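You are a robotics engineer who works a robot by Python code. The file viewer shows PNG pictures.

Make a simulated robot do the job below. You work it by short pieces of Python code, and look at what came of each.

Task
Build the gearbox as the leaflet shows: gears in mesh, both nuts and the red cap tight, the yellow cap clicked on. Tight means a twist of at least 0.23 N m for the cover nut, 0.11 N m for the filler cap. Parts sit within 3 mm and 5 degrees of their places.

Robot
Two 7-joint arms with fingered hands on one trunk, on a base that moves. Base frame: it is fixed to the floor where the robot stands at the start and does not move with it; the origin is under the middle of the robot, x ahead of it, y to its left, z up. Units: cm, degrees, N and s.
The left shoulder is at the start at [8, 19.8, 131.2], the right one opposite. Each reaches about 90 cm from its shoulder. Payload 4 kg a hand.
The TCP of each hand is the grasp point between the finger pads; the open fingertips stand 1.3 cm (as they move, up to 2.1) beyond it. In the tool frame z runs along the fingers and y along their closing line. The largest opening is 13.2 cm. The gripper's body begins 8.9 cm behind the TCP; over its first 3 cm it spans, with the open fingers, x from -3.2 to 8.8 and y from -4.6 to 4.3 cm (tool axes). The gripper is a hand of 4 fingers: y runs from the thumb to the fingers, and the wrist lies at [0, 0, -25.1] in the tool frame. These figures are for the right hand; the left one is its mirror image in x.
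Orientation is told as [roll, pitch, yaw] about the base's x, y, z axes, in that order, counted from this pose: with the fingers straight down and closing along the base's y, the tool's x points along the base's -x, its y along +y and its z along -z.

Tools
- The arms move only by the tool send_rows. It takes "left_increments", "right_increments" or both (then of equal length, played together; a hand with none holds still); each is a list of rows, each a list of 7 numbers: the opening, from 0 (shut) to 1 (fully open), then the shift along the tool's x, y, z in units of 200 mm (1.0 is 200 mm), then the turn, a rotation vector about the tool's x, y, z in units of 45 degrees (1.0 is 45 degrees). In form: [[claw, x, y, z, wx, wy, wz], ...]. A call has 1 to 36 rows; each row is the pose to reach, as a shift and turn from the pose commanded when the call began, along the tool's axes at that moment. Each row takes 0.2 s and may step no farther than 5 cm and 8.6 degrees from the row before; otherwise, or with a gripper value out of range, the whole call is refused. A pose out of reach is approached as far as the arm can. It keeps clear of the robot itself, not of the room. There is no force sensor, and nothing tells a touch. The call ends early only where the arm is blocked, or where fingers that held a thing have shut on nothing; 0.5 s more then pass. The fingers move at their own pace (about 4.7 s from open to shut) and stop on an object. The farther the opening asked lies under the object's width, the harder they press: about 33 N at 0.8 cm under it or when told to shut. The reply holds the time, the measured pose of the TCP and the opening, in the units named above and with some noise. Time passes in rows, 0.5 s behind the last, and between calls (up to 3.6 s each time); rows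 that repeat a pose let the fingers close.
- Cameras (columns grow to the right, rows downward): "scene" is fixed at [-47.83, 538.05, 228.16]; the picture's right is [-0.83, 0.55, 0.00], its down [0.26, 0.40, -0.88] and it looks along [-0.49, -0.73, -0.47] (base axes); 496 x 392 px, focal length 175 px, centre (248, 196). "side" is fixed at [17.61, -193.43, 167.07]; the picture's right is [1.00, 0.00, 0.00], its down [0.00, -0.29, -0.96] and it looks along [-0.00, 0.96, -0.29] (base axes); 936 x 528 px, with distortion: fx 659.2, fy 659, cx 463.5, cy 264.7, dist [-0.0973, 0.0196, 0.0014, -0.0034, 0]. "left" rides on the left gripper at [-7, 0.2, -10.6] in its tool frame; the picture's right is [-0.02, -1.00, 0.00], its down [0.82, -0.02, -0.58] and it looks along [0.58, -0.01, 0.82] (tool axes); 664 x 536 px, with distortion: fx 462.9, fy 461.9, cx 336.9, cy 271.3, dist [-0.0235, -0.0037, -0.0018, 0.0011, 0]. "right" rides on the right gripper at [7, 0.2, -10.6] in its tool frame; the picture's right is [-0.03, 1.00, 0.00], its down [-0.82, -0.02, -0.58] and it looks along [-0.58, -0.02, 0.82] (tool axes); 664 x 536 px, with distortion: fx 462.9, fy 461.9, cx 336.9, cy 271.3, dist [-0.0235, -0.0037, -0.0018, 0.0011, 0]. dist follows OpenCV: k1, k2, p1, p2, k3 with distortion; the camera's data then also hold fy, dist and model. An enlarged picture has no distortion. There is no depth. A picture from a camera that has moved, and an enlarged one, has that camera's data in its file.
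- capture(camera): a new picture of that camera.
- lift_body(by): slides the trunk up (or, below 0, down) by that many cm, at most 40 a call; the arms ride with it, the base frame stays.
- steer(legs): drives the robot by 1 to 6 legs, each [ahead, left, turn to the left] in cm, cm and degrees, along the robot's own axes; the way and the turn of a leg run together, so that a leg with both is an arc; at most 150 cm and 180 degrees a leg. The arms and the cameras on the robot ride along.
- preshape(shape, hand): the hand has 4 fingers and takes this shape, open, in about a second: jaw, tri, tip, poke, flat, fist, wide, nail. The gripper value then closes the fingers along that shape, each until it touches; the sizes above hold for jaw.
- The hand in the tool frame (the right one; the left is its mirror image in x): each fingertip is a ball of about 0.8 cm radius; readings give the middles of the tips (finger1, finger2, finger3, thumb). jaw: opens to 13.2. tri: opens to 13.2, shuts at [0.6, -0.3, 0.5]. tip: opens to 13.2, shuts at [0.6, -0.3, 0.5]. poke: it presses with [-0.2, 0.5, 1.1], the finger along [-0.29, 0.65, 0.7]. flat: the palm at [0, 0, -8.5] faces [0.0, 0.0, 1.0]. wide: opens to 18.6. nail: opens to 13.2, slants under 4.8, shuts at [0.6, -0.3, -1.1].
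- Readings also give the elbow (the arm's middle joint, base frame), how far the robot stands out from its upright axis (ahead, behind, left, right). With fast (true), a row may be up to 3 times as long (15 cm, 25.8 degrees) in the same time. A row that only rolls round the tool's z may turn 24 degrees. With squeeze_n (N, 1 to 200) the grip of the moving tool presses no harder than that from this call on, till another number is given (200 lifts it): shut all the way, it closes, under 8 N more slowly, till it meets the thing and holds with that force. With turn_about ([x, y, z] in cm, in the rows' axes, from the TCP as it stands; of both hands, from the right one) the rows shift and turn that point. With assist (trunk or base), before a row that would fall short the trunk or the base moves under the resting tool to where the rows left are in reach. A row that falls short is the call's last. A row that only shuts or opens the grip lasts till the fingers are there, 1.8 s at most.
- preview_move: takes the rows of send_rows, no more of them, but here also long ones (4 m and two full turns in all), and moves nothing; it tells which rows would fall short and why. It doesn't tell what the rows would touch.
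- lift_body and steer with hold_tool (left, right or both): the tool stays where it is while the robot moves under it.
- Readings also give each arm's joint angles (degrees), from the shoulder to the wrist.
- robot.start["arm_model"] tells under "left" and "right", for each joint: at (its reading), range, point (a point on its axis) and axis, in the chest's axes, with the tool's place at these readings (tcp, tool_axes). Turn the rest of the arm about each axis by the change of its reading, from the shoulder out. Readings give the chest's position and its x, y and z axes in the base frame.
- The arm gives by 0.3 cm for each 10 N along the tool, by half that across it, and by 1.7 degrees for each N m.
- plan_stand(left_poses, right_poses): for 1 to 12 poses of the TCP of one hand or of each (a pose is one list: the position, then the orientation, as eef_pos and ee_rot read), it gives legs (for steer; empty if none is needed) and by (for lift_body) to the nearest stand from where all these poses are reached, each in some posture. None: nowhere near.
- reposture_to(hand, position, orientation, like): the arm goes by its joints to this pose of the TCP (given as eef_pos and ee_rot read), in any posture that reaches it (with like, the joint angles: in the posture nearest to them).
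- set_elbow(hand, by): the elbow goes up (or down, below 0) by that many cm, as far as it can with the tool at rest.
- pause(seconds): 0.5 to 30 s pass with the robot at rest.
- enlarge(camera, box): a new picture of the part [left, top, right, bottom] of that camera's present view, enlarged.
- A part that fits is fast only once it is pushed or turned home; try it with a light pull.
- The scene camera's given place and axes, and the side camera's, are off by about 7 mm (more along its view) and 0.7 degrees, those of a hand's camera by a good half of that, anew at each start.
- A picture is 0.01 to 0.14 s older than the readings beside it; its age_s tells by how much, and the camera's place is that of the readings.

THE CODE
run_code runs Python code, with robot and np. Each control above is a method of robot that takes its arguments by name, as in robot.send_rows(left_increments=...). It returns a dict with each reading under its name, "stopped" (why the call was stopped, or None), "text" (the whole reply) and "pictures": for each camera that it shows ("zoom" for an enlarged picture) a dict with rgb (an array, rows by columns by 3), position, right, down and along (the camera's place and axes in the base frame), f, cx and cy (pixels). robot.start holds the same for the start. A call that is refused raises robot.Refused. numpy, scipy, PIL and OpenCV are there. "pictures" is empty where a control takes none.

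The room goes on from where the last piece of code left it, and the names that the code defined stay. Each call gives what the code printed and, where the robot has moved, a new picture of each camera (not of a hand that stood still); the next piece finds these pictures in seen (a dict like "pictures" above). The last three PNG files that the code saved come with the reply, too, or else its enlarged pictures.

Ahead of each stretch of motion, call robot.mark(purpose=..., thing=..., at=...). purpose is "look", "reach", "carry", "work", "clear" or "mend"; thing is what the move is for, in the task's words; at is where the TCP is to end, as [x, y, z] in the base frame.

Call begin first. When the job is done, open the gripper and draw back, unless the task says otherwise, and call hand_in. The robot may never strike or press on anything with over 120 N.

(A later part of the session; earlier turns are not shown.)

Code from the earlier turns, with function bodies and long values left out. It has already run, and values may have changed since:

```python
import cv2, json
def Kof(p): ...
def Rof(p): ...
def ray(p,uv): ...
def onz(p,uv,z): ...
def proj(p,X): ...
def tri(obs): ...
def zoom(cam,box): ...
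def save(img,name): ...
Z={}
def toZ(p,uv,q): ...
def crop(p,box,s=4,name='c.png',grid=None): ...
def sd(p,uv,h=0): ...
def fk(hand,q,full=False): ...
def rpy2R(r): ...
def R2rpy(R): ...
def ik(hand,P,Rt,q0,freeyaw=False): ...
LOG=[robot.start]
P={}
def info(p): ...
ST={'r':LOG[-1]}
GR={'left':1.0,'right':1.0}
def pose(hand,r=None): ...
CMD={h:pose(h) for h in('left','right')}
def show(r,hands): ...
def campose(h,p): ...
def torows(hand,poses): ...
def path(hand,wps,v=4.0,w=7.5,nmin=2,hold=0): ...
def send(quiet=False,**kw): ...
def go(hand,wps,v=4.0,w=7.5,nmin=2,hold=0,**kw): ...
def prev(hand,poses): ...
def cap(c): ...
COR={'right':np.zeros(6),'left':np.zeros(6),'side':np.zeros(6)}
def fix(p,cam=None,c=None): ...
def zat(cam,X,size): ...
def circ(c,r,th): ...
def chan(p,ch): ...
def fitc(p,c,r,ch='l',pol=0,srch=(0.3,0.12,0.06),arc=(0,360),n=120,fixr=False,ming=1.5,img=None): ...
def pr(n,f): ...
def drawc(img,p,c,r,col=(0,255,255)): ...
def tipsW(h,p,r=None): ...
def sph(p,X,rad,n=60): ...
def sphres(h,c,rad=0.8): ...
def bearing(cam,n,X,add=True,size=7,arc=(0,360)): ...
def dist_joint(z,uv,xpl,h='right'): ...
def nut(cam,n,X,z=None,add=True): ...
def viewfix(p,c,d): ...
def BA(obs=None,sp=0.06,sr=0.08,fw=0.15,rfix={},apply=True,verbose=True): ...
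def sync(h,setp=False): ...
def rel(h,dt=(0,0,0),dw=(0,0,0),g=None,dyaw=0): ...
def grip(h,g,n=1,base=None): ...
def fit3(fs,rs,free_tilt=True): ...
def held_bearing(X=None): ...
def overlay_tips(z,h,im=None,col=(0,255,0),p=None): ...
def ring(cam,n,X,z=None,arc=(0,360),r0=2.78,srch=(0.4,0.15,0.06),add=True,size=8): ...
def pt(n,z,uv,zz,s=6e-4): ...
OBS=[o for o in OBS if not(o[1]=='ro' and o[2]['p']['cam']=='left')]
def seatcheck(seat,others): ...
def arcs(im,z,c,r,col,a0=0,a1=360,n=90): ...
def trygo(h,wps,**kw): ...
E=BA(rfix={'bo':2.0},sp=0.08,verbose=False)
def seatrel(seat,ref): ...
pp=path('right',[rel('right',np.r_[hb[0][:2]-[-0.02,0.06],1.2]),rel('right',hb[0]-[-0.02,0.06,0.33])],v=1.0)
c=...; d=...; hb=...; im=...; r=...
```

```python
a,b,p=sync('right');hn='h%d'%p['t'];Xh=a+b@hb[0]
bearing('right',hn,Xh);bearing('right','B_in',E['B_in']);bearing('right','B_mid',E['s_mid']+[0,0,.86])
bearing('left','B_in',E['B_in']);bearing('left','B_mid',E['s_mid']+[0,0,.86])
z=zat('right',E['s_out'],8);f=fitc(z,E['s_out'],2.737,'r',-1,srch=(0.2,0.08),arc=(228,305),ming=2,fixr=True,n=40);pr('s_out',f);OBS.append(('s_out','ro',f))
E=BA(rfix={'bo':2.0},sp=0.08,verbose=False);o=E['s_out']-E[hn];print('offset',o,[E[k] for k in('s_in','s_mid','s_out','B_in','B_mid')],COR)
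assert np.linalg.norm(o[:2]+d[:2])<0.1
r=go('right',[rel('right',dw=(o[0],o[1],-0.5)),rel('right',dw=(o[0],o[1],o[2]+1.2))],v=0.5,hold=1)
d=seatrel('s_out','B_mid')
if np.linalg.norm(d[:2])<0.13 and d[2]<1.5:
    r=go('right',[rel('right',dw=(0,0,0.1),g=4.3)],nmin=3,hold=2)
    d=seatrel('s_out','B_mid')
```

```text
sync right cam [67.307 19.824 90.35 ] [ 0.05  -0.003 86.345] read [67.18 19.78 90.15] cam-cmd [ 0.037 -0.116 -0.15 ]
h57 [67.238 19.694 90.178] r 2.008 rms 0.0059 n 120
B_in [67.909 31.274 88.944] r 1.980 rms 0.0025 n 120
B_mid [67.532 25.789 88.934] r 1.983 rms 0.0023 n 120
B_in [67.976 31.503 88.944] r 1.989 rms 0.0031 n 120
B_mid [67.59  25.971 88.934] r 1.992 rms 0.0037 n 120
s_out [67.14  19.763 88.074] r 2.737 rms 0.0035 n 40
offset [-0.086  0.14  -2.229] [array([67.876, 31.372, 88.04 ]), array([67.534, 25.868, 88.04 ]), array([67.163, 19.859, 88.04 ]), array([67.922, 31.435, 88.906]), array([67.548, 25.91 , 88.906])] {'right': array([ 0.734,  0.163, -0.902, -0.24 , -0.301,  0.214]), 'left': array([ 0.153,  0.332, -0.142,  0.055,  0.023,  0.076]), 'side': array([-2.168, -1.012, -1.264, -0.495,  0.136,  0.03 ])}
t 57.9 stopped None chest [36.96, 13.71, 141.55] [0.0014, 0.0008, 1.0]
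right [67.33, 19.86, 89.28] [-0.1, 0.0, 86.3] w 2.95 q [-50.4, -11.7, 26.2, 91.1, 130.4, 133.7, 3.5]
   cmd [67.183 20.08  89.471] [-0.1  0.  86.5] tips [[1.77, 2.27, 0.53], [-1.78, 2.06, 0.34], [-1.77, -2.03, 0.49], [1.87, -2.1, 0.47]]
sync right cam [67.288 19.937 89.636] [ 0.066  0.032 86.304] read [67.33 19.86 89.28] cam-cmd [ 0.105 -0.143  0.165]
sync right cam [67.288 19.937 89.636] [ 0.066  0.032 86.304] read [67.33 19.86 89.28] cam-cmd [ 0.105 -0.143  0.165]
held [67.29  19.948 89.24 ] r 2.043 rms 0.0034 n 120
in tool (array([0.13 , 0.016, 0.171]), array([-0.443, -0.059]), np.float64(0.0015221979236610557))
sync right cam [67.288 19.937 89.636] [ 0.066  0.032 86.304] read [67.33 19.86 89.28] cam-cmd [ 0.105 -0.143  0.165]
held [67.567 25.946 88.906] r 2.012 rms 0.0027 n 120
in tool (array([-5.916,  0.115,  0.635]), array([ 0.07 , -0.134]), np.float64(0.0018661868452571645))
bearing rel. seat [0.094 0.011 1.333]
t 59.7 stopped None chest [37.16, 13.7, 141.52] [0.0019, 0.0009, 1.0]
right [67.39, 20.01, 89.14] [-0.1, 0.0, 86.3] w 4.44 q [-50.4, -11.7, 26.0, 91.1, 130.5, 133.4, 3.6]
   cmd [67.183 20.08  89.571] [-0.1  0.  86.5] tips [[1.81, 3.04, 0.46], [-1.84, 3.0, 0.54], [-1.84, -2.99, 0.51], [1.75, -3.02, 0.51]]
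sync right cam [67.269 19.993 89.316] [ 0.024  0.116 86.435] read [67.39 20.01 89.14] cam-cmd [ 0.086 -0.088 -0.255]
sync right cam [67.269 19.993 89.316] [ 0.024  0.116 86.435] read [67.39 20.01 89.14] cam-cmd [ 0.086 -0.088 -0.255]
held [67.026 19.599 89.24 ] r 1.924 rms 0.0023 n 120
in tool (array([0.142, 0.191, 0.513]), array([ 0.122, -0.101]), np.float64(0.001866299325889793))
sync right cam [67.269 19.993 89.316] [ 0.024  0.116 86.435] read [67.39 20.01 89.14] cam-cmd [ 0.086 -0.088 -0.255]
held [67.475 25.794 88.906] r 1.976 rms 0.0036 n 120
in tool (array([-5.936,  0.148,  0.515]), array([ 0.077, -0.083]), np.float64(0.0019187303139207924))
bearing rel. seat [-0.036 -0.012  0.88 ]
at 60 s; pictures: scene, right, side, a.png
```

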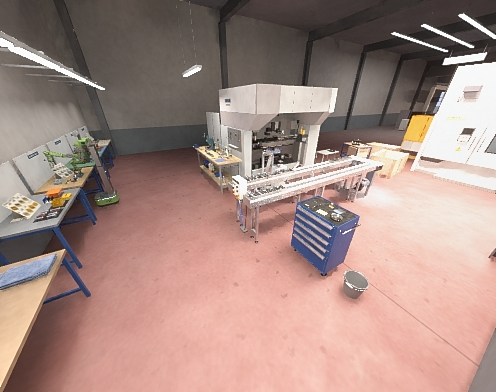

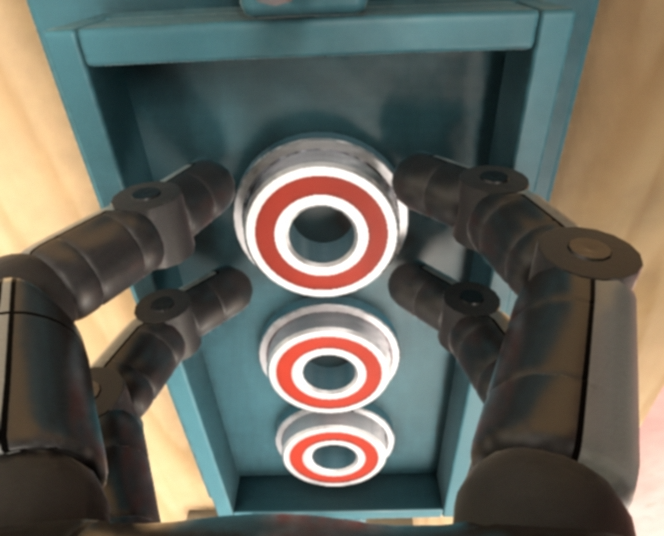

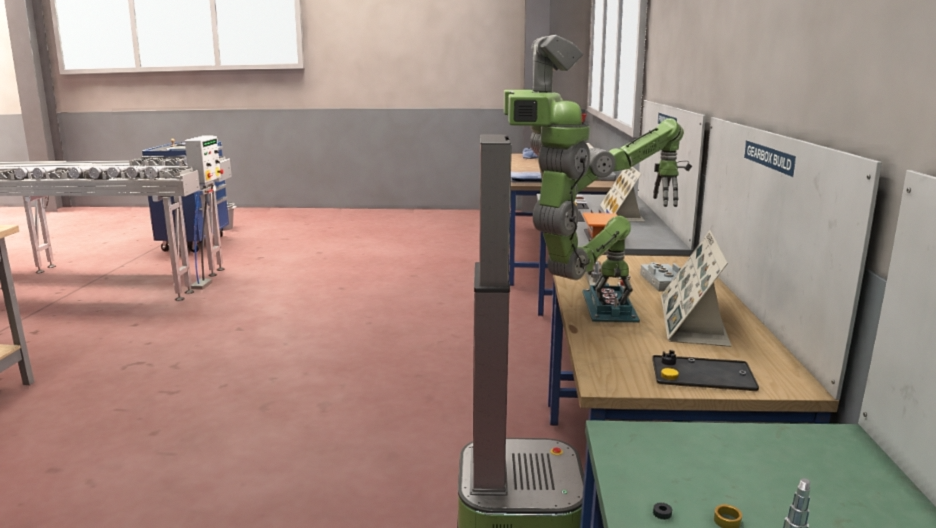

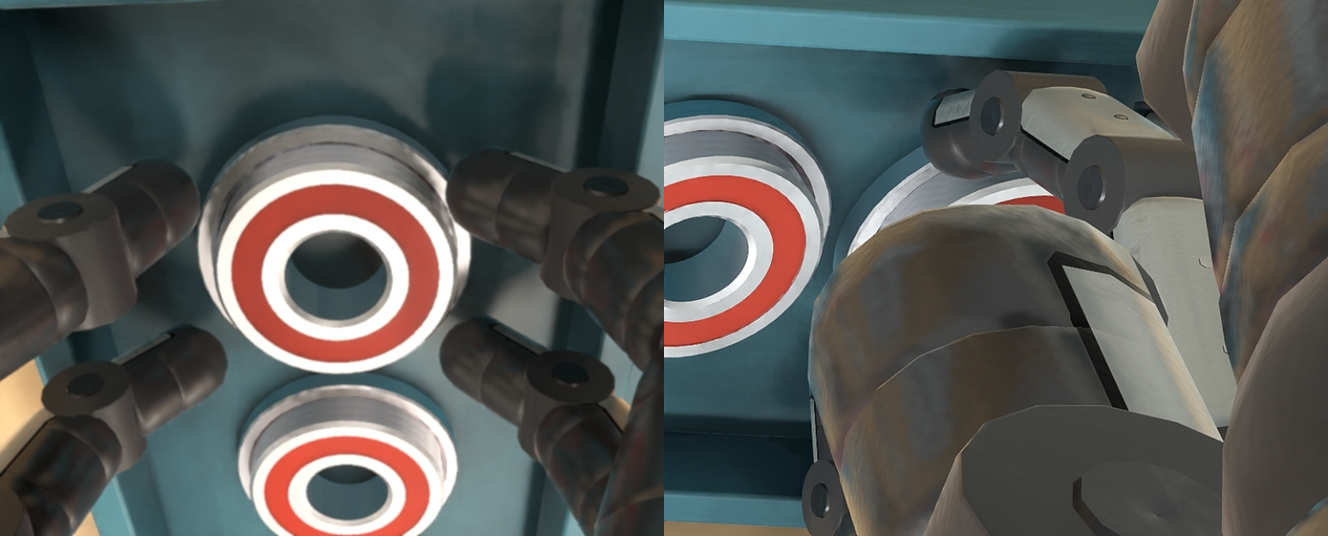

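```python
bearing('right','B_in',E['B_in']);bearing('right','B_mid',E['B_mid']);bearing('right','B_out',E['s_out']+[0,0,.86])
bearing('left','B_in',E['B_in']);bearing('left','B_mid',E['B_mid'])
P['o1']=zat('left',[67.7,67.5,91],13);P['m1']=zat('left',[67.1,56.7,90.5],12);P['i1']=zat('left',[66.7,47.8,91.5],12)
save(np.hstack([P[k]['rgb'] for k in('o1','m1','i1')]),'a.png')
save(cv2.resize(Z['shafts']['rgb'][:,:560],None,fx=2,fy=2,interpolation=cv2.INTER_CUBIC),'b.png')
z=zoom('scene',[62,172,82,188]);save(cv2.resize(z['rgb'],None,fx=2,fy=2),'c.png')
```

```text
B_in [67.835 31.265 88.906] r 1.972 rms 0.0046 n 120
B_mid [67.475 25.794 88.906] r 1.976 rms 0.0036 n 120
B_out [67.059 19.802 88.9  ] r 1.981 rms 0.0025 n 120
B_in [67.971 31.338 88.906] r 1.991 rms 0.0041 n 120
B_mid [67.581 25.801 88.906] r 1.993 rms 0.0047 n 120
at 60 s; pictures: a.png, b.png, c.png
```

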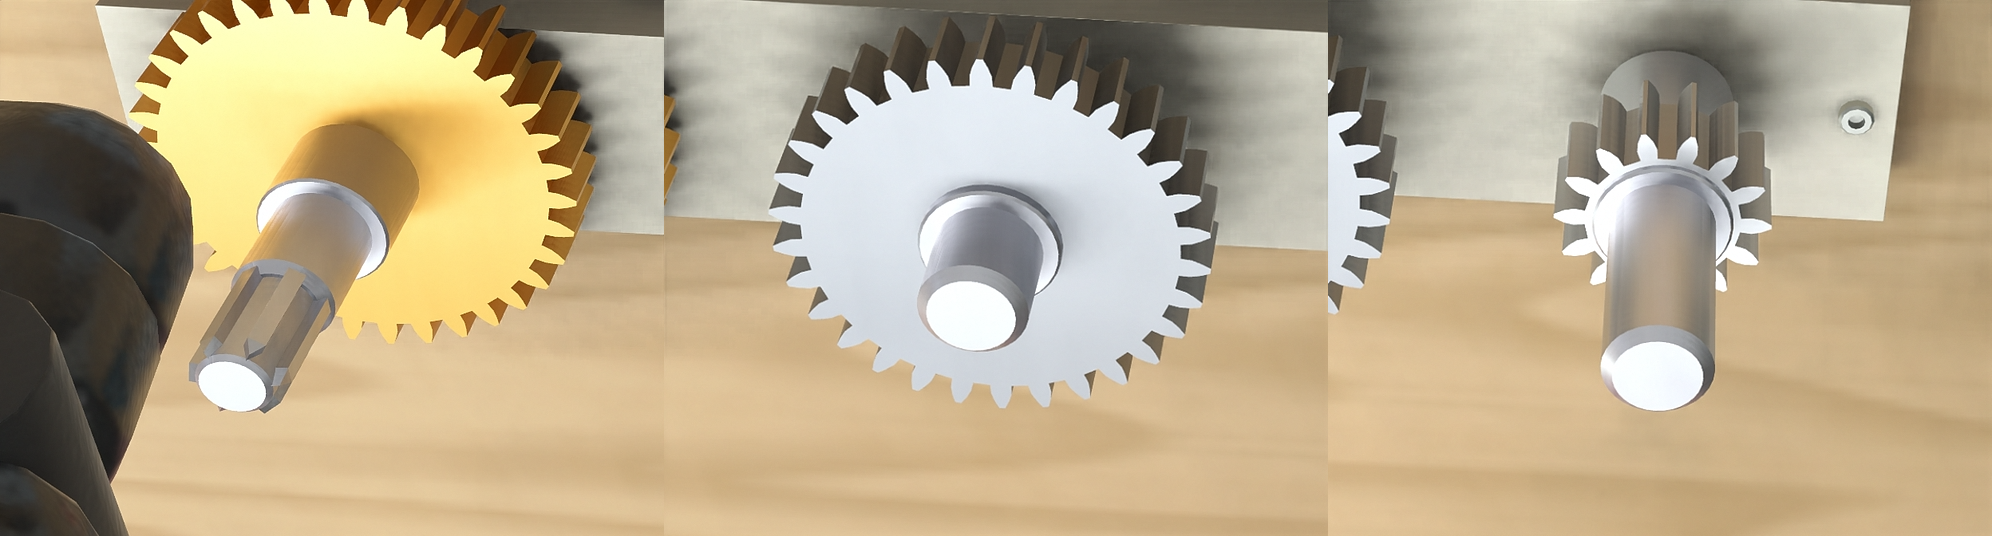

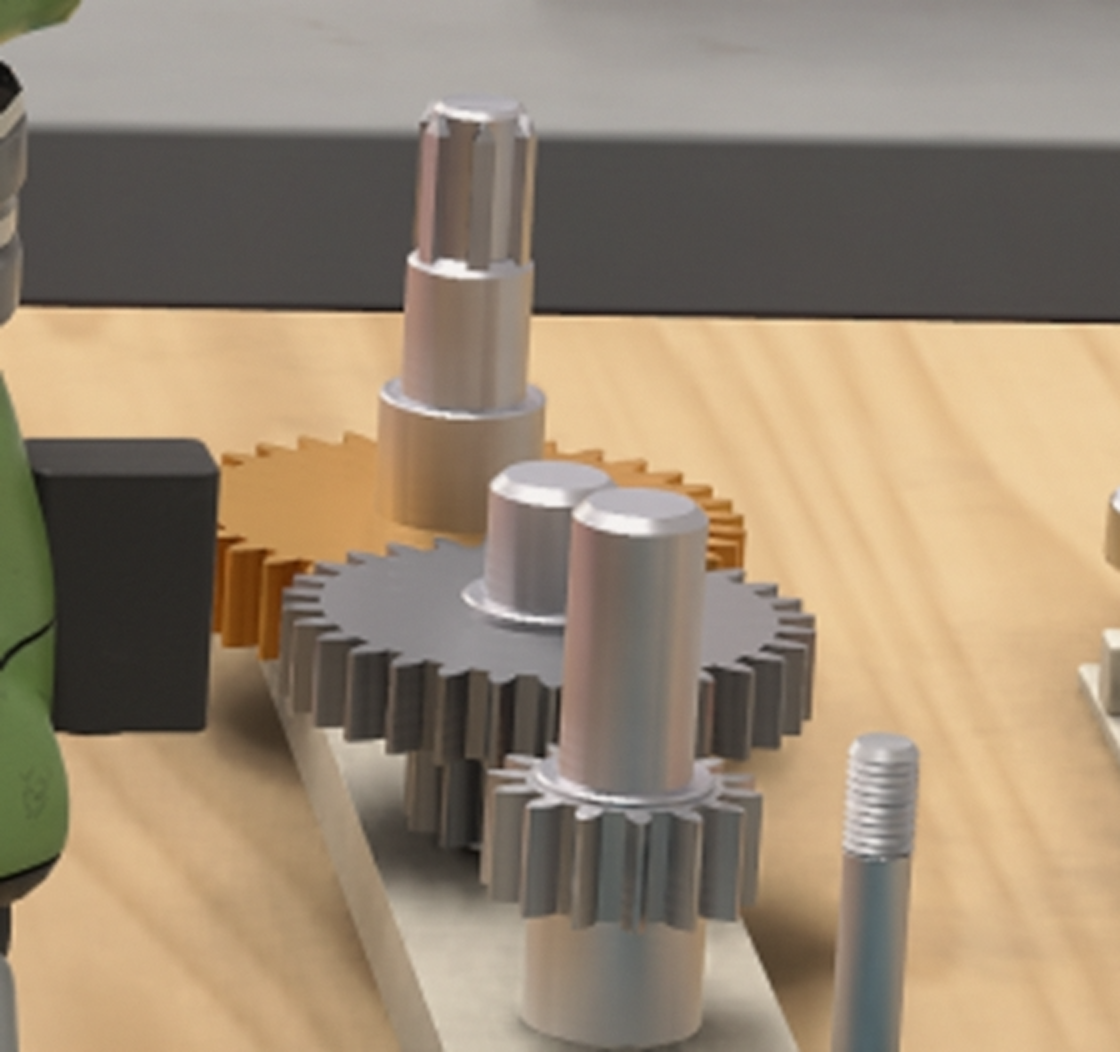

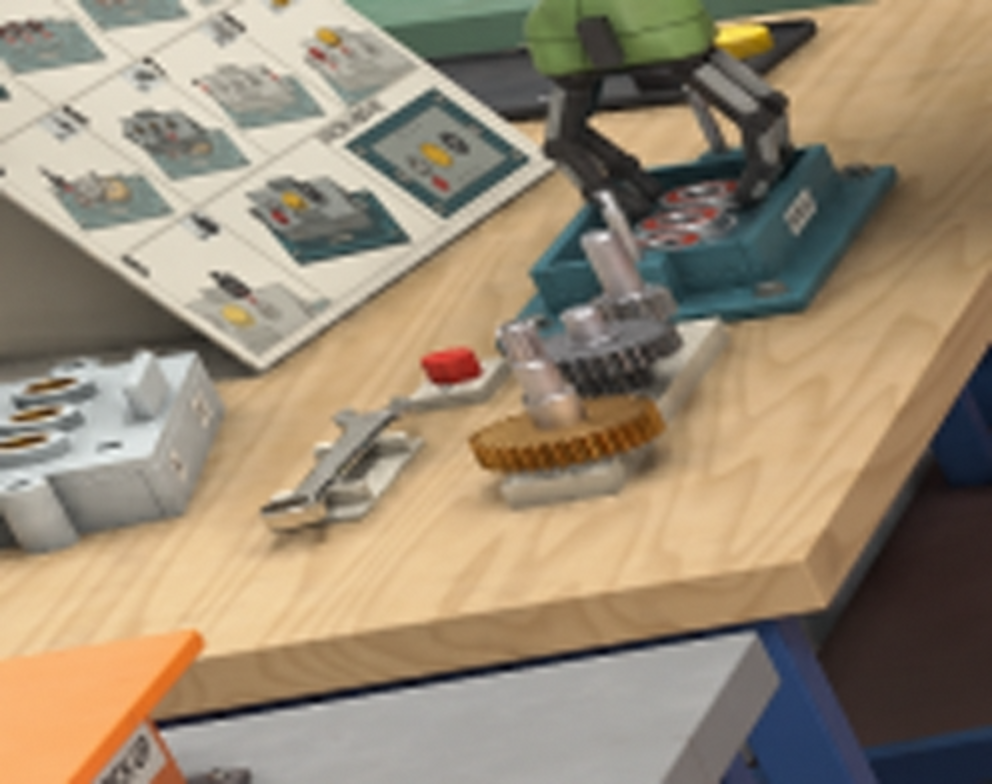

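```python
def disc(z,uv,zz,r0,pol=-1,ch='l',srch=(0.25,0.1,0.05),**kw):
    return fitc(z,onz(fix(z),uv,zz),r0,ch,pol,srch=srch,**kw)
for n,k,u1,u2,zz,r0 in(('o_top','o1',(232,386),(238,54),95,.62),('m_top','m1',(307,315),(275,238),92.3,.8),('i_top','i1',(330,375),(320,252),94.6,.8)):
    f=disc(P[k],u1,zz,r0,srch=(0.1,0.05));pr(n,f);pt(n,Z['shafts'],u2,zz,2e-4);pt(n,P[k],proj(fix(P[k]),f['c']),zz)
E=BA(rfix={'bo':2.0},sp=0.08,verbose=False)
for n in('o_top','m_top','i_top','B_in','B_mid','B_out','studF','red'):print(n,E[n])
def zonaxis(z,xy,uv):
    pf=fix(z);v=ray(pf,uv)[0];o=pf['position'];t=((np.array(xy[:2])-o[:2])@v[:2])/(v[:2]@v[:2]);X=o+v*t;return round(X[2],2),round(np.linalg.norm(X[:2]-xy[:2]),2)
sh=Z['shafts']
print('out: spline foot',zonaxis(sh,E['o_top'],(235,130)),'collar',zonaxis(sh,E['o_top'],(231,198)),'gear top',zonaxis(sh,E['o_top'],(230,252)))
print('mid: collar',zonaxis(sh,E['m_top'],(272,298)),'gear top',zonaxis(sh,E['m_top'],(274,306)))
print('in: collar',zonaxis(sh,E['i_top'],(312,386)),'gear top',zonaxis(sh,E['i_top'],(313,392)),'foot',zonaxis(sh,E['i_top'],(306,509)))
def pv(h,lst):
    for p_,y_ in lst:
        r=robot.preview_move(**{h+'_increments':torows(h,[(np.array(p_,float),rpy2R([0,0,y_]),1.0)])});print(p_,y_,r['text'].split('\n')[0][:260])
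pv('left',[([67.7,67.5,100],-20),([67.7,67.5,93],-20),([67,48,104],-20),([67.2,19.9,104],0),([67.2,19.9,95],0),([67.5,25.9,104],0),([67.5,25.9,94],0),([67.9,31.4,103],0),([67.9,31.4,95],0),([67.5,24.5,104],-90),([67.5,24.5,96],-90),([96,53,91],-90)])
```

```text
o_top [68.021 67.961 95.   ] r 0.601 rms 0.0025 n 120
m_top [67.453 56.881 92.3  ] r 0.779 rms 0.0034 n 120
i_top [66.888 47.89  94.6  ] r 0.779 rms 0.0027 n 115
o_top [68.08  67.951 95.167]
m_top [67.425 56.948 92.388]
i_top [66.883 47.964 94.677]
B_in [67.909 31.438 88.925]
B_mid [67.529 25.914 88.925]
B_out [67.097 19.871 88.925]
studF [68.208 36.932 94.504]
red [77.275 45.698 87.671]
out: spline foot (np.float64(92.66), np.float64(0.11)) collar (np.float64(90.4), np.float64(0.11)) gear top (np.float64(88.61), np.float64(0.18))
mid: collar (np.float64(90.47), np.float64(0.0)) gear top (np.float64(90.22), np.float64(0.08))
in: collar (np.float64(90.53), np.float64(0.04)) gear top (np.float64(90.34), np.float64(0.08)) foot (np.float64(86.68), np.float64(0.08))
[67.7, 67.5, 100] -20 every row is in reach
[67.7, 67.5, 93] -20 every row is in reach
[67, 48, 104] -20 left hand would fall short: row 1 (row 1: joint 3, 6 at its end (1 is at the shoulder); short by 27.3 cm and 18.0 degrees; no clear posture reaches the last pose from here; it does with the base -10.0 cm ahead and 0.0 to the left; it does with the tool turned 
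[67.2, 19.9, 104] 0 left hand would fall short: row 1 (row 1: joint 3, 6 at its end (1 is at the shoulder); short by 38.2 cm and 1.0 degrees; no clear posture reaches the last pose from here; it does with the base -10.0 cm ahead and 0.0 to the left; with assist the robot looks fo
[67.2, 19.9, 95] 0 left hand would fall short: row 1 (row 1: joint 3, 6 at its end (1 is at the shoulder); short by 41.9 cm and 1.0 degrees; no clear posture reaches the last pose from here; it does with the base -7.1 cm ahead and -7.1 to the left; with assist the robot looks fo
[67.5, 25.9, 104] 0 left hand would fall short: row 1 (row 1: joint 3, 6 at its end (1 is at the shoulder); short by 34.1 cm and 1.0 degrees; no clear posture reaches the last pose from here; it does with the base -10.0 cm ahead and 0.0 to the left; with assist the robot looks fo
[67.5, 25.9, 94] 0 left hand would fall short: row 1 (row 1: joint 3, 6 at its end (1 is at the shoulder); short by 38.4 cm and 1.0 degrees; no clear posture reaches the last pose from here; it does with the base 10.0 cm ahead and 0.0 to the left; it does with the tool turned by
[67.9, 31.4, 103] 0 left hand would fall short: row 1 (row 1: joint 3, 6 at its end (1 is at the shoulder); short by 31.2 cm and 1.0 degrees; another posture of the arm reaches the last pose; with assist the robot looks for a place from which the rows are in reach)
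[67.9, 31.4, 95] 0 left hand would fall short: row 1 (row 1: joint 3, 6 at its end (1 is at the shoulder); short by 34.9 cm and 1.0 degrees; another posture of the arm reaches the last pose; with assist the robot looks for a place from which the rows are in reach)
[67.5, 24.5, 104] -90 left hand would fall short: row 1 (row 1: joint 3, 6 at its end (1 is at the shoulder); short by 35.0 cm and 86.0 degrees; no clear posture reaches the last pose from here; it does with the base -10.0 cm ahead and 0.0 to the left; it does with the tool turned 
[67.5, 24.5, 96] -90 left hand would fall short: row 1 (row 1: joint 3, 6 at its end (1 is at the shoulder); short by 38.5 cm and 85.0 degrees; no clear posture reaches the last pose from here; it does with the base 10.0 cm ahead and 0.0 to the left; it does with the tool turned b
[96, 53, 91] -90 every row is in reach
at 60 s; pictures: scene, side
```

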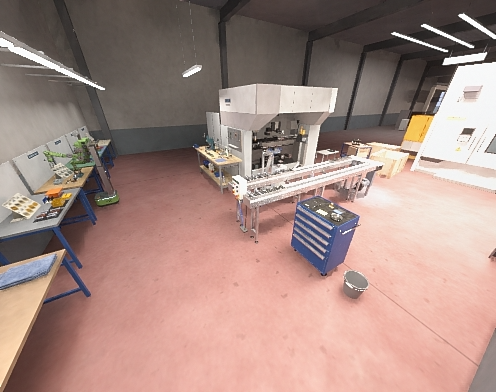

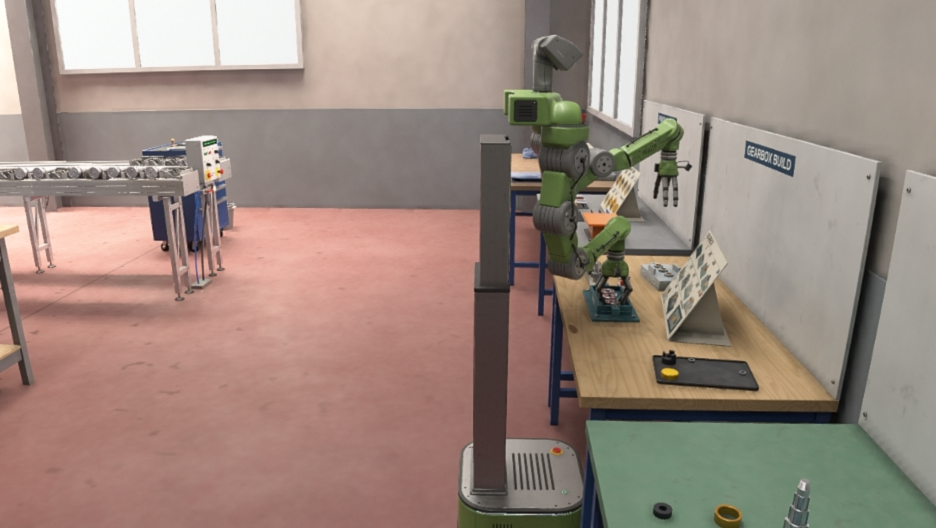

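```python
z=zoom('left',[90,0,440,282]);z.update(cam='left',t=ST['r']['time_s']);P['Lc']=z;cs=fix(Z['cover'])
print('cover far front top',tri([(fix(z),(117,168)),(cs,(232,150))]))
print('cover near front top',tri([(fix(z),(602,132)),(cs,(458,349))]))
print('boss in',tri([(fix(z),(170,13)),(cs,(446,152))]))
print('boss mid',tri([(fix(z),(308,3)),(cs,(505,200))]))
print('tab top far',tri([(fix(z),(272,151)),(cs,(337,143))]),'near',tri([(fix(z),(427,139)),(cs,(402,196))]))
X,_=tri([(fix(z),(602,132)),(cs,(458,349))]);print('bottom',zonaxis(Z['cover'],X,(446,469)))
print('far back top',onz(cs,(567,142),X[2]),'ear',onz(cs,(387,134),X[2]))
Xt,_=tri([(fix(z),(272,151)),(cs,(337,143))]);print('back tab',onz(cs,[(633,136),(712,188)],Xt[2]))
hs=fix(Z['hous']);print('near stud',onz(hs,(384,309),E['studF'][2]))
sN=onz(hs,(384,309),E['studF'][2]);print('block top',zonaxis(Z['hous'],sN,(379,390)))
save(z['rgb'],'a.png')
```

```text
cover far front top (array([88.174, 62.632, 89.275]), array([0.109, 0.109]))
cover near front top (array([89.764, 40.941, 89.289]), array([0.121, 0.121]))
boss in (array([94.351, 58.732, 90.389]), array([0.115, 0.115]))
boss mid (array([94.727, 53.191, 90.417]), array([0.127, 0.127]))
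tab top far (array([89.504, 55.015, 91.864]), array([0.125, 0.125])) near (array([89.946, 48.562, 91.996]), array([0.048, 0.048]))
bottom (np.float64(85.21), np.float64(0.09))
far back top [100.075  63.373  89.289] ear [94.1   64.32  89.289]
back tab [[ 99.75   55.666  91.864]
 [100.55   49.817  91.864]]
near stud [66.684 12.884 94.504]
block top (np.float64(89.5), np.float64(0.05))
at 60 s; pictures: a.png
```

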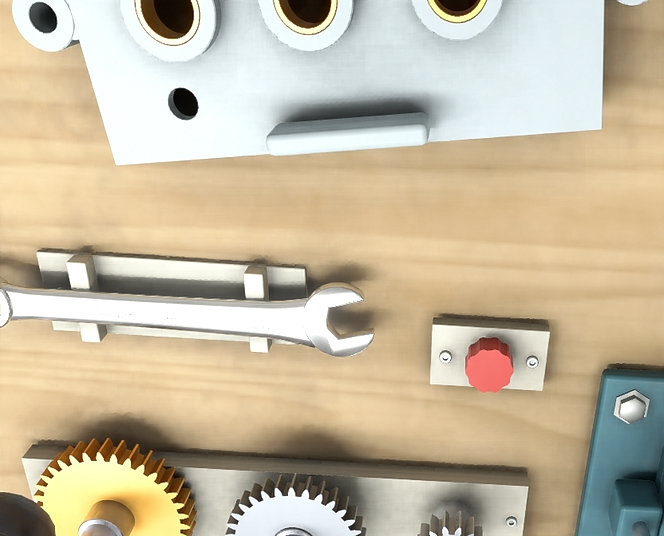

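```python
robot.mark(purpose='reach',thing='output shaft',at=[68.1,68,92.3])
r=robot.preshape(shape='tri',hand='left');LOG.append(r);ST['r']=r;GR['left']=1.0
print(r['text'])
```

```text
time_s: 60.6
left_eef_pos: [91.08, 46.99, 119.44]
left_ee_rot: [-0.1, 0.0, -1.2]
left_width: 13.17
left_shape: tri
left_fingertips: [[-1.72, 7.43, 0.48], [1.8, 7.37, 0.48], [1.85, -7.43, 0.49], [-1.76, -7.37, 0.49]]
left_joint angles: [17.8, 13.6, 95.5, 7.5, 68.8, -158.1, 141.0]
left_elbow: [63.28, 38.41, 134.5]
right_eef_pos: [67.4, 20.01, 89.14]
right_ee_rot: [-0.1, 0.0, 86.3]
right_width: 4.44
right_shape: jaw
right_fingertips: [[1.81, 3.04, 0.46], [-1.84, 3.0, 0.54], [-1.84, -2.99, 0.51], [1.75, -3.02, 0.51]]
right_joint angles: [-50.3, -11.7, 26.0, 91.1, 130.5, 133.4, 3.6]
right_elbow: [47.21, -2.93, 109.83]
trunk travel left (down, up): [-82.6, 1.4]
robot x, y, heading: [36.89, 13.58, -1.3]
stands out: [63.0, 27.5, 42.7, 30.1]
chest position: [37.17, 13.71, 141.52]
chest axes: [[0.9998, -0.0201, -0.0019], [0.0201, 0.9998, -0.001], [0.0019, 0.0009, 1.0]]
at 61 s; pictures: scene, side
```

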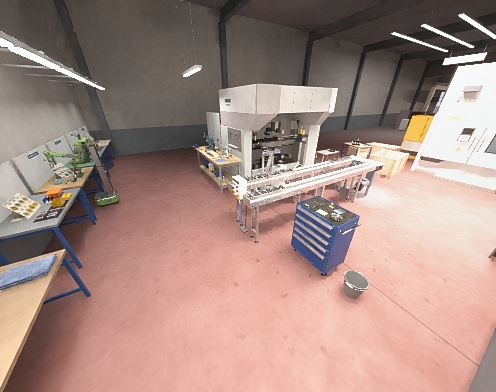

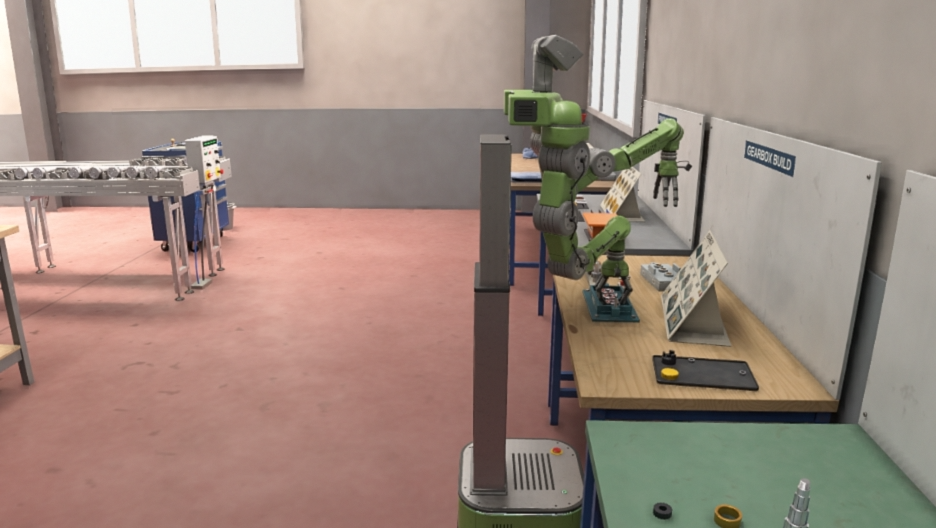

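```python
a,b,p=sync('left');CMD['left']=((a+pose('left')[0])/2,rpy2R([0,0,-1.15]))
c=CMD['right'][0]
pr_=path('right',[(c+[-0.1,0,5.5],86.5,4.4),([70,14,98.5],84,6.5),([77,-10,99],60,10),([87,-25,97],35,13.2)])
pl_=path('left',[([75,56.5,103],-93,5.5)],w=5.5)
q=robot.preview_move(right_increments=torows('right',pr_),left_increments=torows('left',pl_+[pl_[-1]]*max(0,len(pr_)-len(pl_)))) if len(pr_)>=len(pl_) else robot.preview_move(right_increments=torows('right',pr_+[pr_[-1]]*(len(pl_)-len(pr_))),left_increments=torows('left',pl_))
print(len(pr_),len(pl_),q['text'])
assert 'every row is in reach' in q['text']
r=send(right=pr_,left=pl_)
```

```text
sync left cam [ 90.997  47.148 119.15 ] [ 0.168  0.005 -1.202] read [ 91.08  46.99 119.44] cam-cmd [-0.242 -0.051 -0.028]
17 17 every row is in reach
left fingertips at the last pose, as now bent (base frame): [[82.3, 54.1, 102.7], [82.5, 57.7, 102.7], [67.7, 58.5, 102.7], [67.5, 54.9, 102.7]]
right fingertips at the last pose, as now bent (base frame): [[83.8, -23.6, 96.2], [86.7, -21.6, 96.2], [90.2, -26.5, 96.2], [87.2, -28.6, 96.2]]
t 65.1 stopped None chest [37.17, 13.67, 141.29] [0.0019, 0.0, 1.0]
left [75.13, 56.27, 103.08] [0.0, -0.3, -92.9] w 5.39 q [39.3, -26.7, 80.8, 59.3, 62.1, -150.1, 20.9]
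   cmd [ 75.   56.5 103. ] [  0.   0. -93.] tips [[-1.76, 3.48, 0.55], [1.79, 3.5, 0.45], [1.8, -3.51, 0.46], [-1.72, -3.45, 0.61]]
right [87.07, -24.93, 96.67] [0.1, -0.1, 34.8] w 13.18 q [22.8, 2.3, 48.4, 55.8, 129.6, 135.4, -19.4]
   cmd [ 87. -25.  97.] [ 0.  0. 35.] tips [[1.87, 7.38, 0.56], [-1.75, 7.42, 0.56], [-1.87, -7.41, 0.57], [1.89, -7.37, 0.54]]
at 65 s; pictures: scene, right, left, side
```

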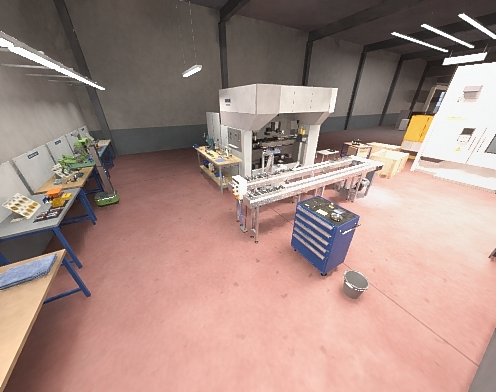

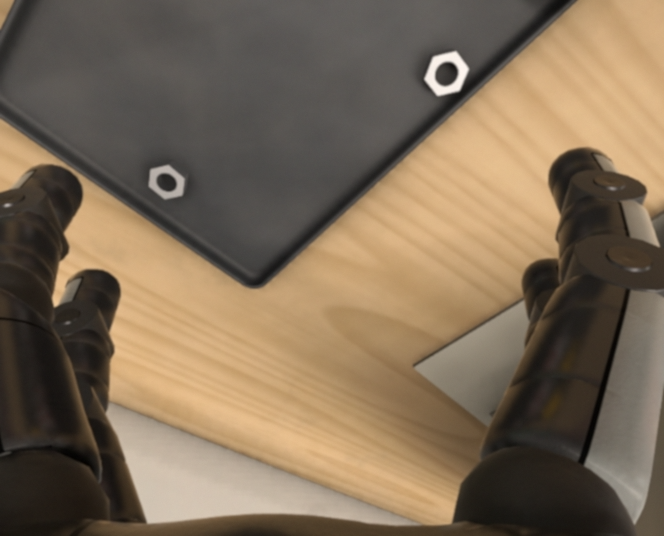

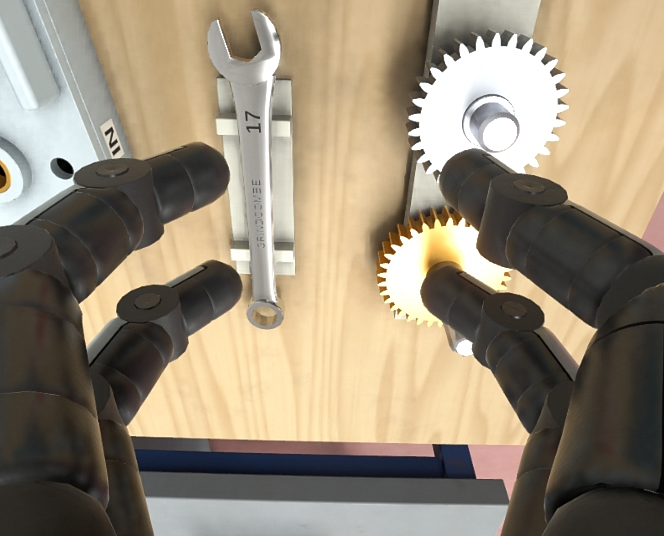

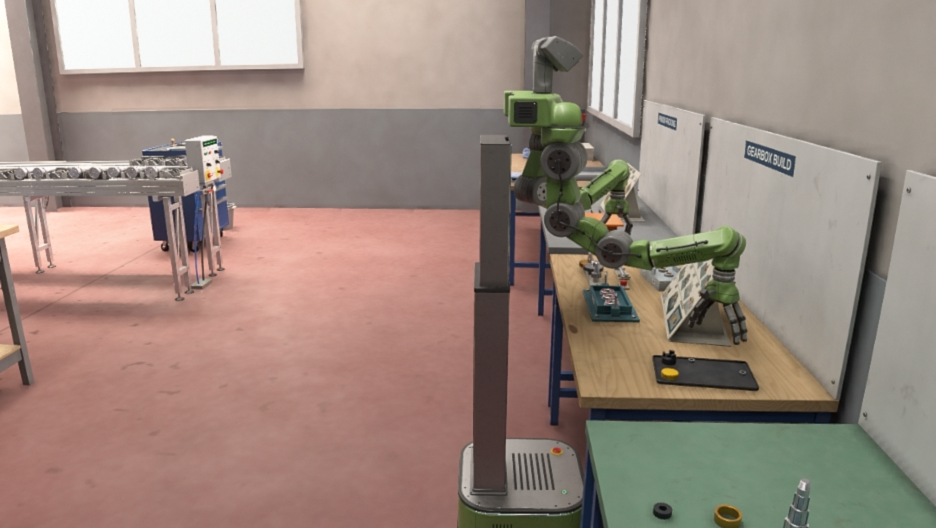

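```python
sync('right');a,b,pl=sync('left');P['L6']=pl
f,_=nut('right','n1',E['n1']);P['n1_6']=f['p'];f,_=nut('right','n2',E['n2']);P['n2_6']=f['p']
P['m2']=zat('left',E['m_top']-[0,0,1.5],11);f=fitc(P['m2'],E['m_top'],0.78,'l',-1,srch=(0.15,0.08,0.04));pr('m',f);pt('m_top',P['m2'],proj(fix(P['m2']),f['c']),f['c'][2])
P['o2']=zat('left',E['o_top']-[0,0,4.5],13)
E=BA(rfix={'bo':2.0},sp=0.08,verbose=False);print(E['n1'],E['n2'],COR)
def hexang(z,uv,zz):
    W=onz(fix(z),uv,zz);c=W.mean(0);d=W-c;ang=np.degrees(np.angle(np.exp(6j*np.arctan2(d[:,1],d[:,0])).mean()))/6
    return c,np.linalg.norm(d,axis=1).mean(),ang%60
print('n2 corner dir',hexang(P['nut2_2'],[(310,216),(394,229),(422,287),(366,329),(284,317),(254,262)],E['n2'][2]))
print('n1 corner dir',hexang(P['n1_3'],[(261,229),(367,200),(445,246),(419,319),(316,346),(238,302)],E['n1'][2]))
W=onz(fix(P['n1_3']),(367,200),E['n1'][2]);print('nut bottom',zonaxis(P['n1_3'],W,(354,136)))
print('rim far foot',onz(fix(P['nut2_2']),[(100,312),(560,362)],85.45),'rim top',onz(fix(P['nut2_2']),[(100,385),(560,432)],86.1))
print('rim left top',onz(fix(P['n1_3']),[(100,362),(560,385)],86.1))
save(np.hstack([P['n1_6']['rgb'],P['n2_6']['rgb']]),'a.png');save(np.hstack([P['m2']['rgb'],P['o2']['rgb']]),'b.png')
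```

```text
sync right cam [ 86.997 -24.953  96.77 ] [ 0.203 -0.254 34.98 ] read [ 87.07 -24.93  96.67] cam-cmd [-0.003  0.047 -0.23 ]
sync left cam [ 75.024  56.439 102.892] [  0.115  -0.226 -92.822] read [ 75.13  56.27 103.08] cam-cmd [ 0.024 -0.061 -0.108]
n1 [ 81.803 -21.708  86.309] r 0.529 rms 0.0014 n 60
n2 [ 93.629 -30.288  86.309] r 0.529 rms 0.0016 n 60
m [67.42  56.903 92.388] r 0.839 rms 0.0062 n 26
[ 81.874 -21.78   86.314] [ 93.705 -30.338  86.314] {'right': array([ 0.737,  0.176, -0.898, -0.263, -0.322,  0.249]), 'left': array([ 0.164,  0.307, -0.086, -0.013,  0.009,  0.072]), 'side': array([-1.876, -0.924, -1.079, -0.469,  0.074,  0.041])}
n2 corner dir (array([ 93.741, -30.399,  86.314]), np.float64(0.9883068791938708), np.float64(15.686270660235722))
n1 corner dir (array([ 81.903, -21.452,  86.314]), np.float64(0.9989640457379335), np.float64(16.41683437973639))
nut bottom (np.float64(85.52), np.float64(0.0))
rim far foot [[ 95.261 -33.449  85.45 ]
 [ 96.351 -27.887  85.45 ]] rim top [[ 95.822 -33.438  86.1  ]
 [ 96.87  -27.908  86.1  ]]
rim left top [[ 84.178 -20.206  86.1  ]
 [ 79.76  -19.397  86.1  ]]
at 65 s; pictures: a.png, b.png
```

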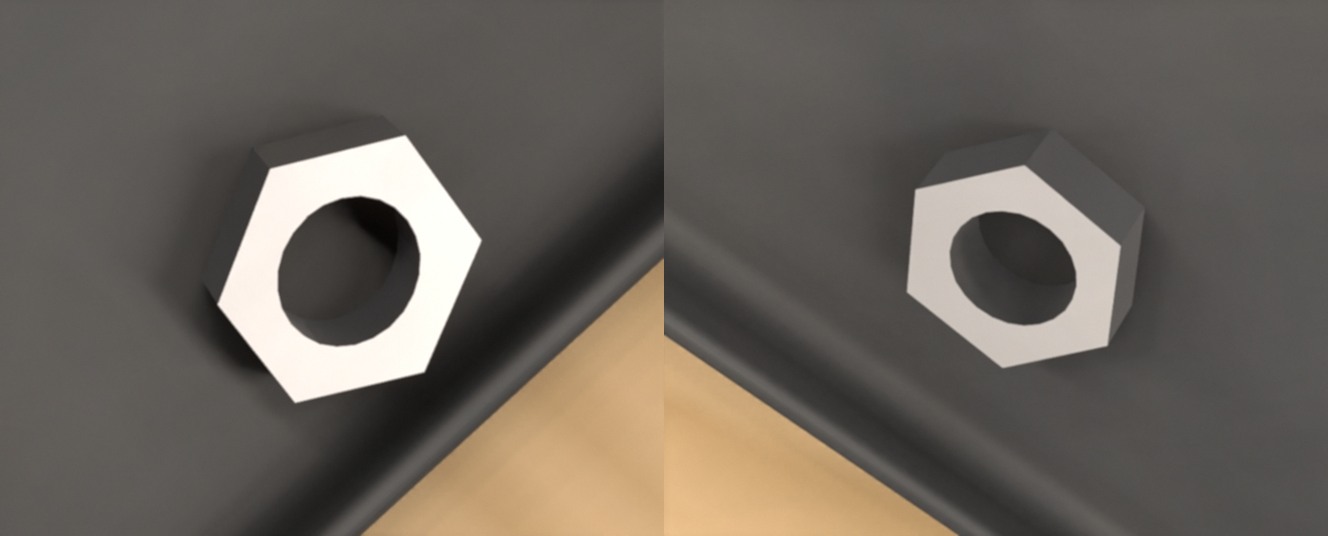

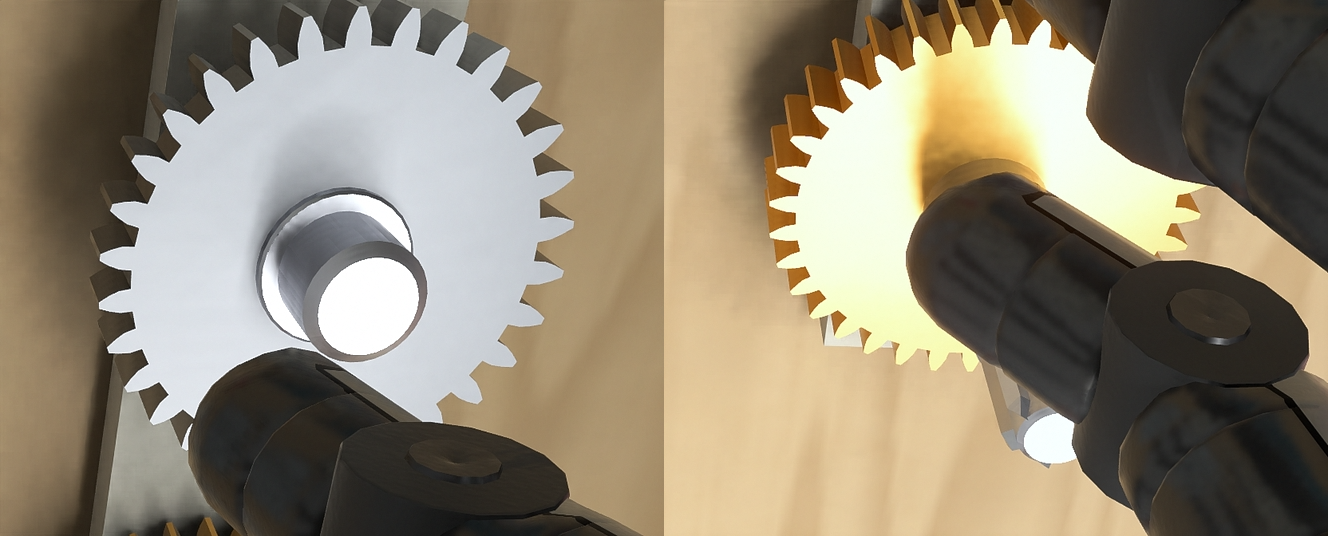

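```python
OBS.pop();f=disc(P['m2'],(368,306),92.388,0.78,srch=(0.1,0.05));pr('m',f);pt('m_top',P['m2'],proj(fix(P['m2']),f['c']),f['c'][2])
E=BA(rfix={'bo':2.0},sp=0.08,verbose=False);print(E['n2'],E['m_top'],COR)
def tcp_for(X,yaw,loc): return np.array(X,float)-rpy2R([0,0,yaw] if np.isscalar(yaw) else yaw)@np.array(loc,float)
tg=tcp_for(E['n2'],15.7,[-1.8,0,2.2])+[0,0,0.25]
robot.mark(purpose='reach',thing='cover nut',at=list(tg-[0,0,1.8]))
r=trygo('right',[(tg+[-1.2,1,3],19,4.5),(tg,15.7,2.8)],nmin=16,hold=2)
a,b,p=sync('right')
def nut_in_tool(X):
    f,im=nut('right','nut',X,add=False);o=fit3([f],[0.53],False);print('nut in tool',o[0]);return o[0],f,im
nt,f,im=nut_in_tool(E['n2']);OBS.append(('n2','nh',f))
z=zat('right',a+[0,0,-1],9);zs=zat('side',a+[0,0,-1],9)
save(np.hstack([im,overlay_tips(z,'right')]),'a.png');save(cv2.resize(zs['rgb'][130:400,280:680],None,fx=2.5,fy=2.5,interpolation=cv2.INTER_CUBIC),'c.png')
```

```text
m [67.236 57.056 92.388] r 0.785 rms 0.0018 n 120
[ 93.718 -30.324  86.293] [67.383 56.997 92.373] {'right': array([ 0.743,  0.183, -0.886, -0.262, -0.308,  0.228]), 'left': array([ 0.091,  0.294, -0.091, -0.031,  0.029,  0.047]), 'side': array([-1.857, -0.889, -1.176, -0.462,  0.058,  0.031])}
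18 rows every row is in reach
right fingertips at the last pose, as now bent (base frame): [[88.2, -24.2, 87.9], [91.7, -23.3, 87.9], [95.7, -37.5, 88.0], [92.2, -38.5, 88.0]]
t 69.0 stopped None chest [37.21, 13.64, 141.29] [0.0022, -0.0002, 1.0]
right [91.99, -30.94, 88.33] [-0.2, 0.0, 15.9] w 2.61 q [26.3, 28.3, 19.4, 41.3, 145.4, 107.9, 12.2]
   cmd [ 91.985 -30.811  88.743] [ 0.   0.  15.7] tips [[1.81, 2.08, 0.64], [-1.85, 2.05, 0.6], [-1.77, -2.12, 0.46], [1.81, -2.25, 0.49]]
sync right cam [ 91.941 -30.965  88.573] [-0.056  0.138 16.038] read [ 91.99 -30.94  88.33] cam-cmd [-0.044 -0.154 -0.169]
nut [ 93.691 -30.358  86.293] r 0.531 rms 0.0017 n 60
nut in tool [-1.836  0.105  2.246]
at 69 s; pictures: scene, right, side, a.png, c.png
```

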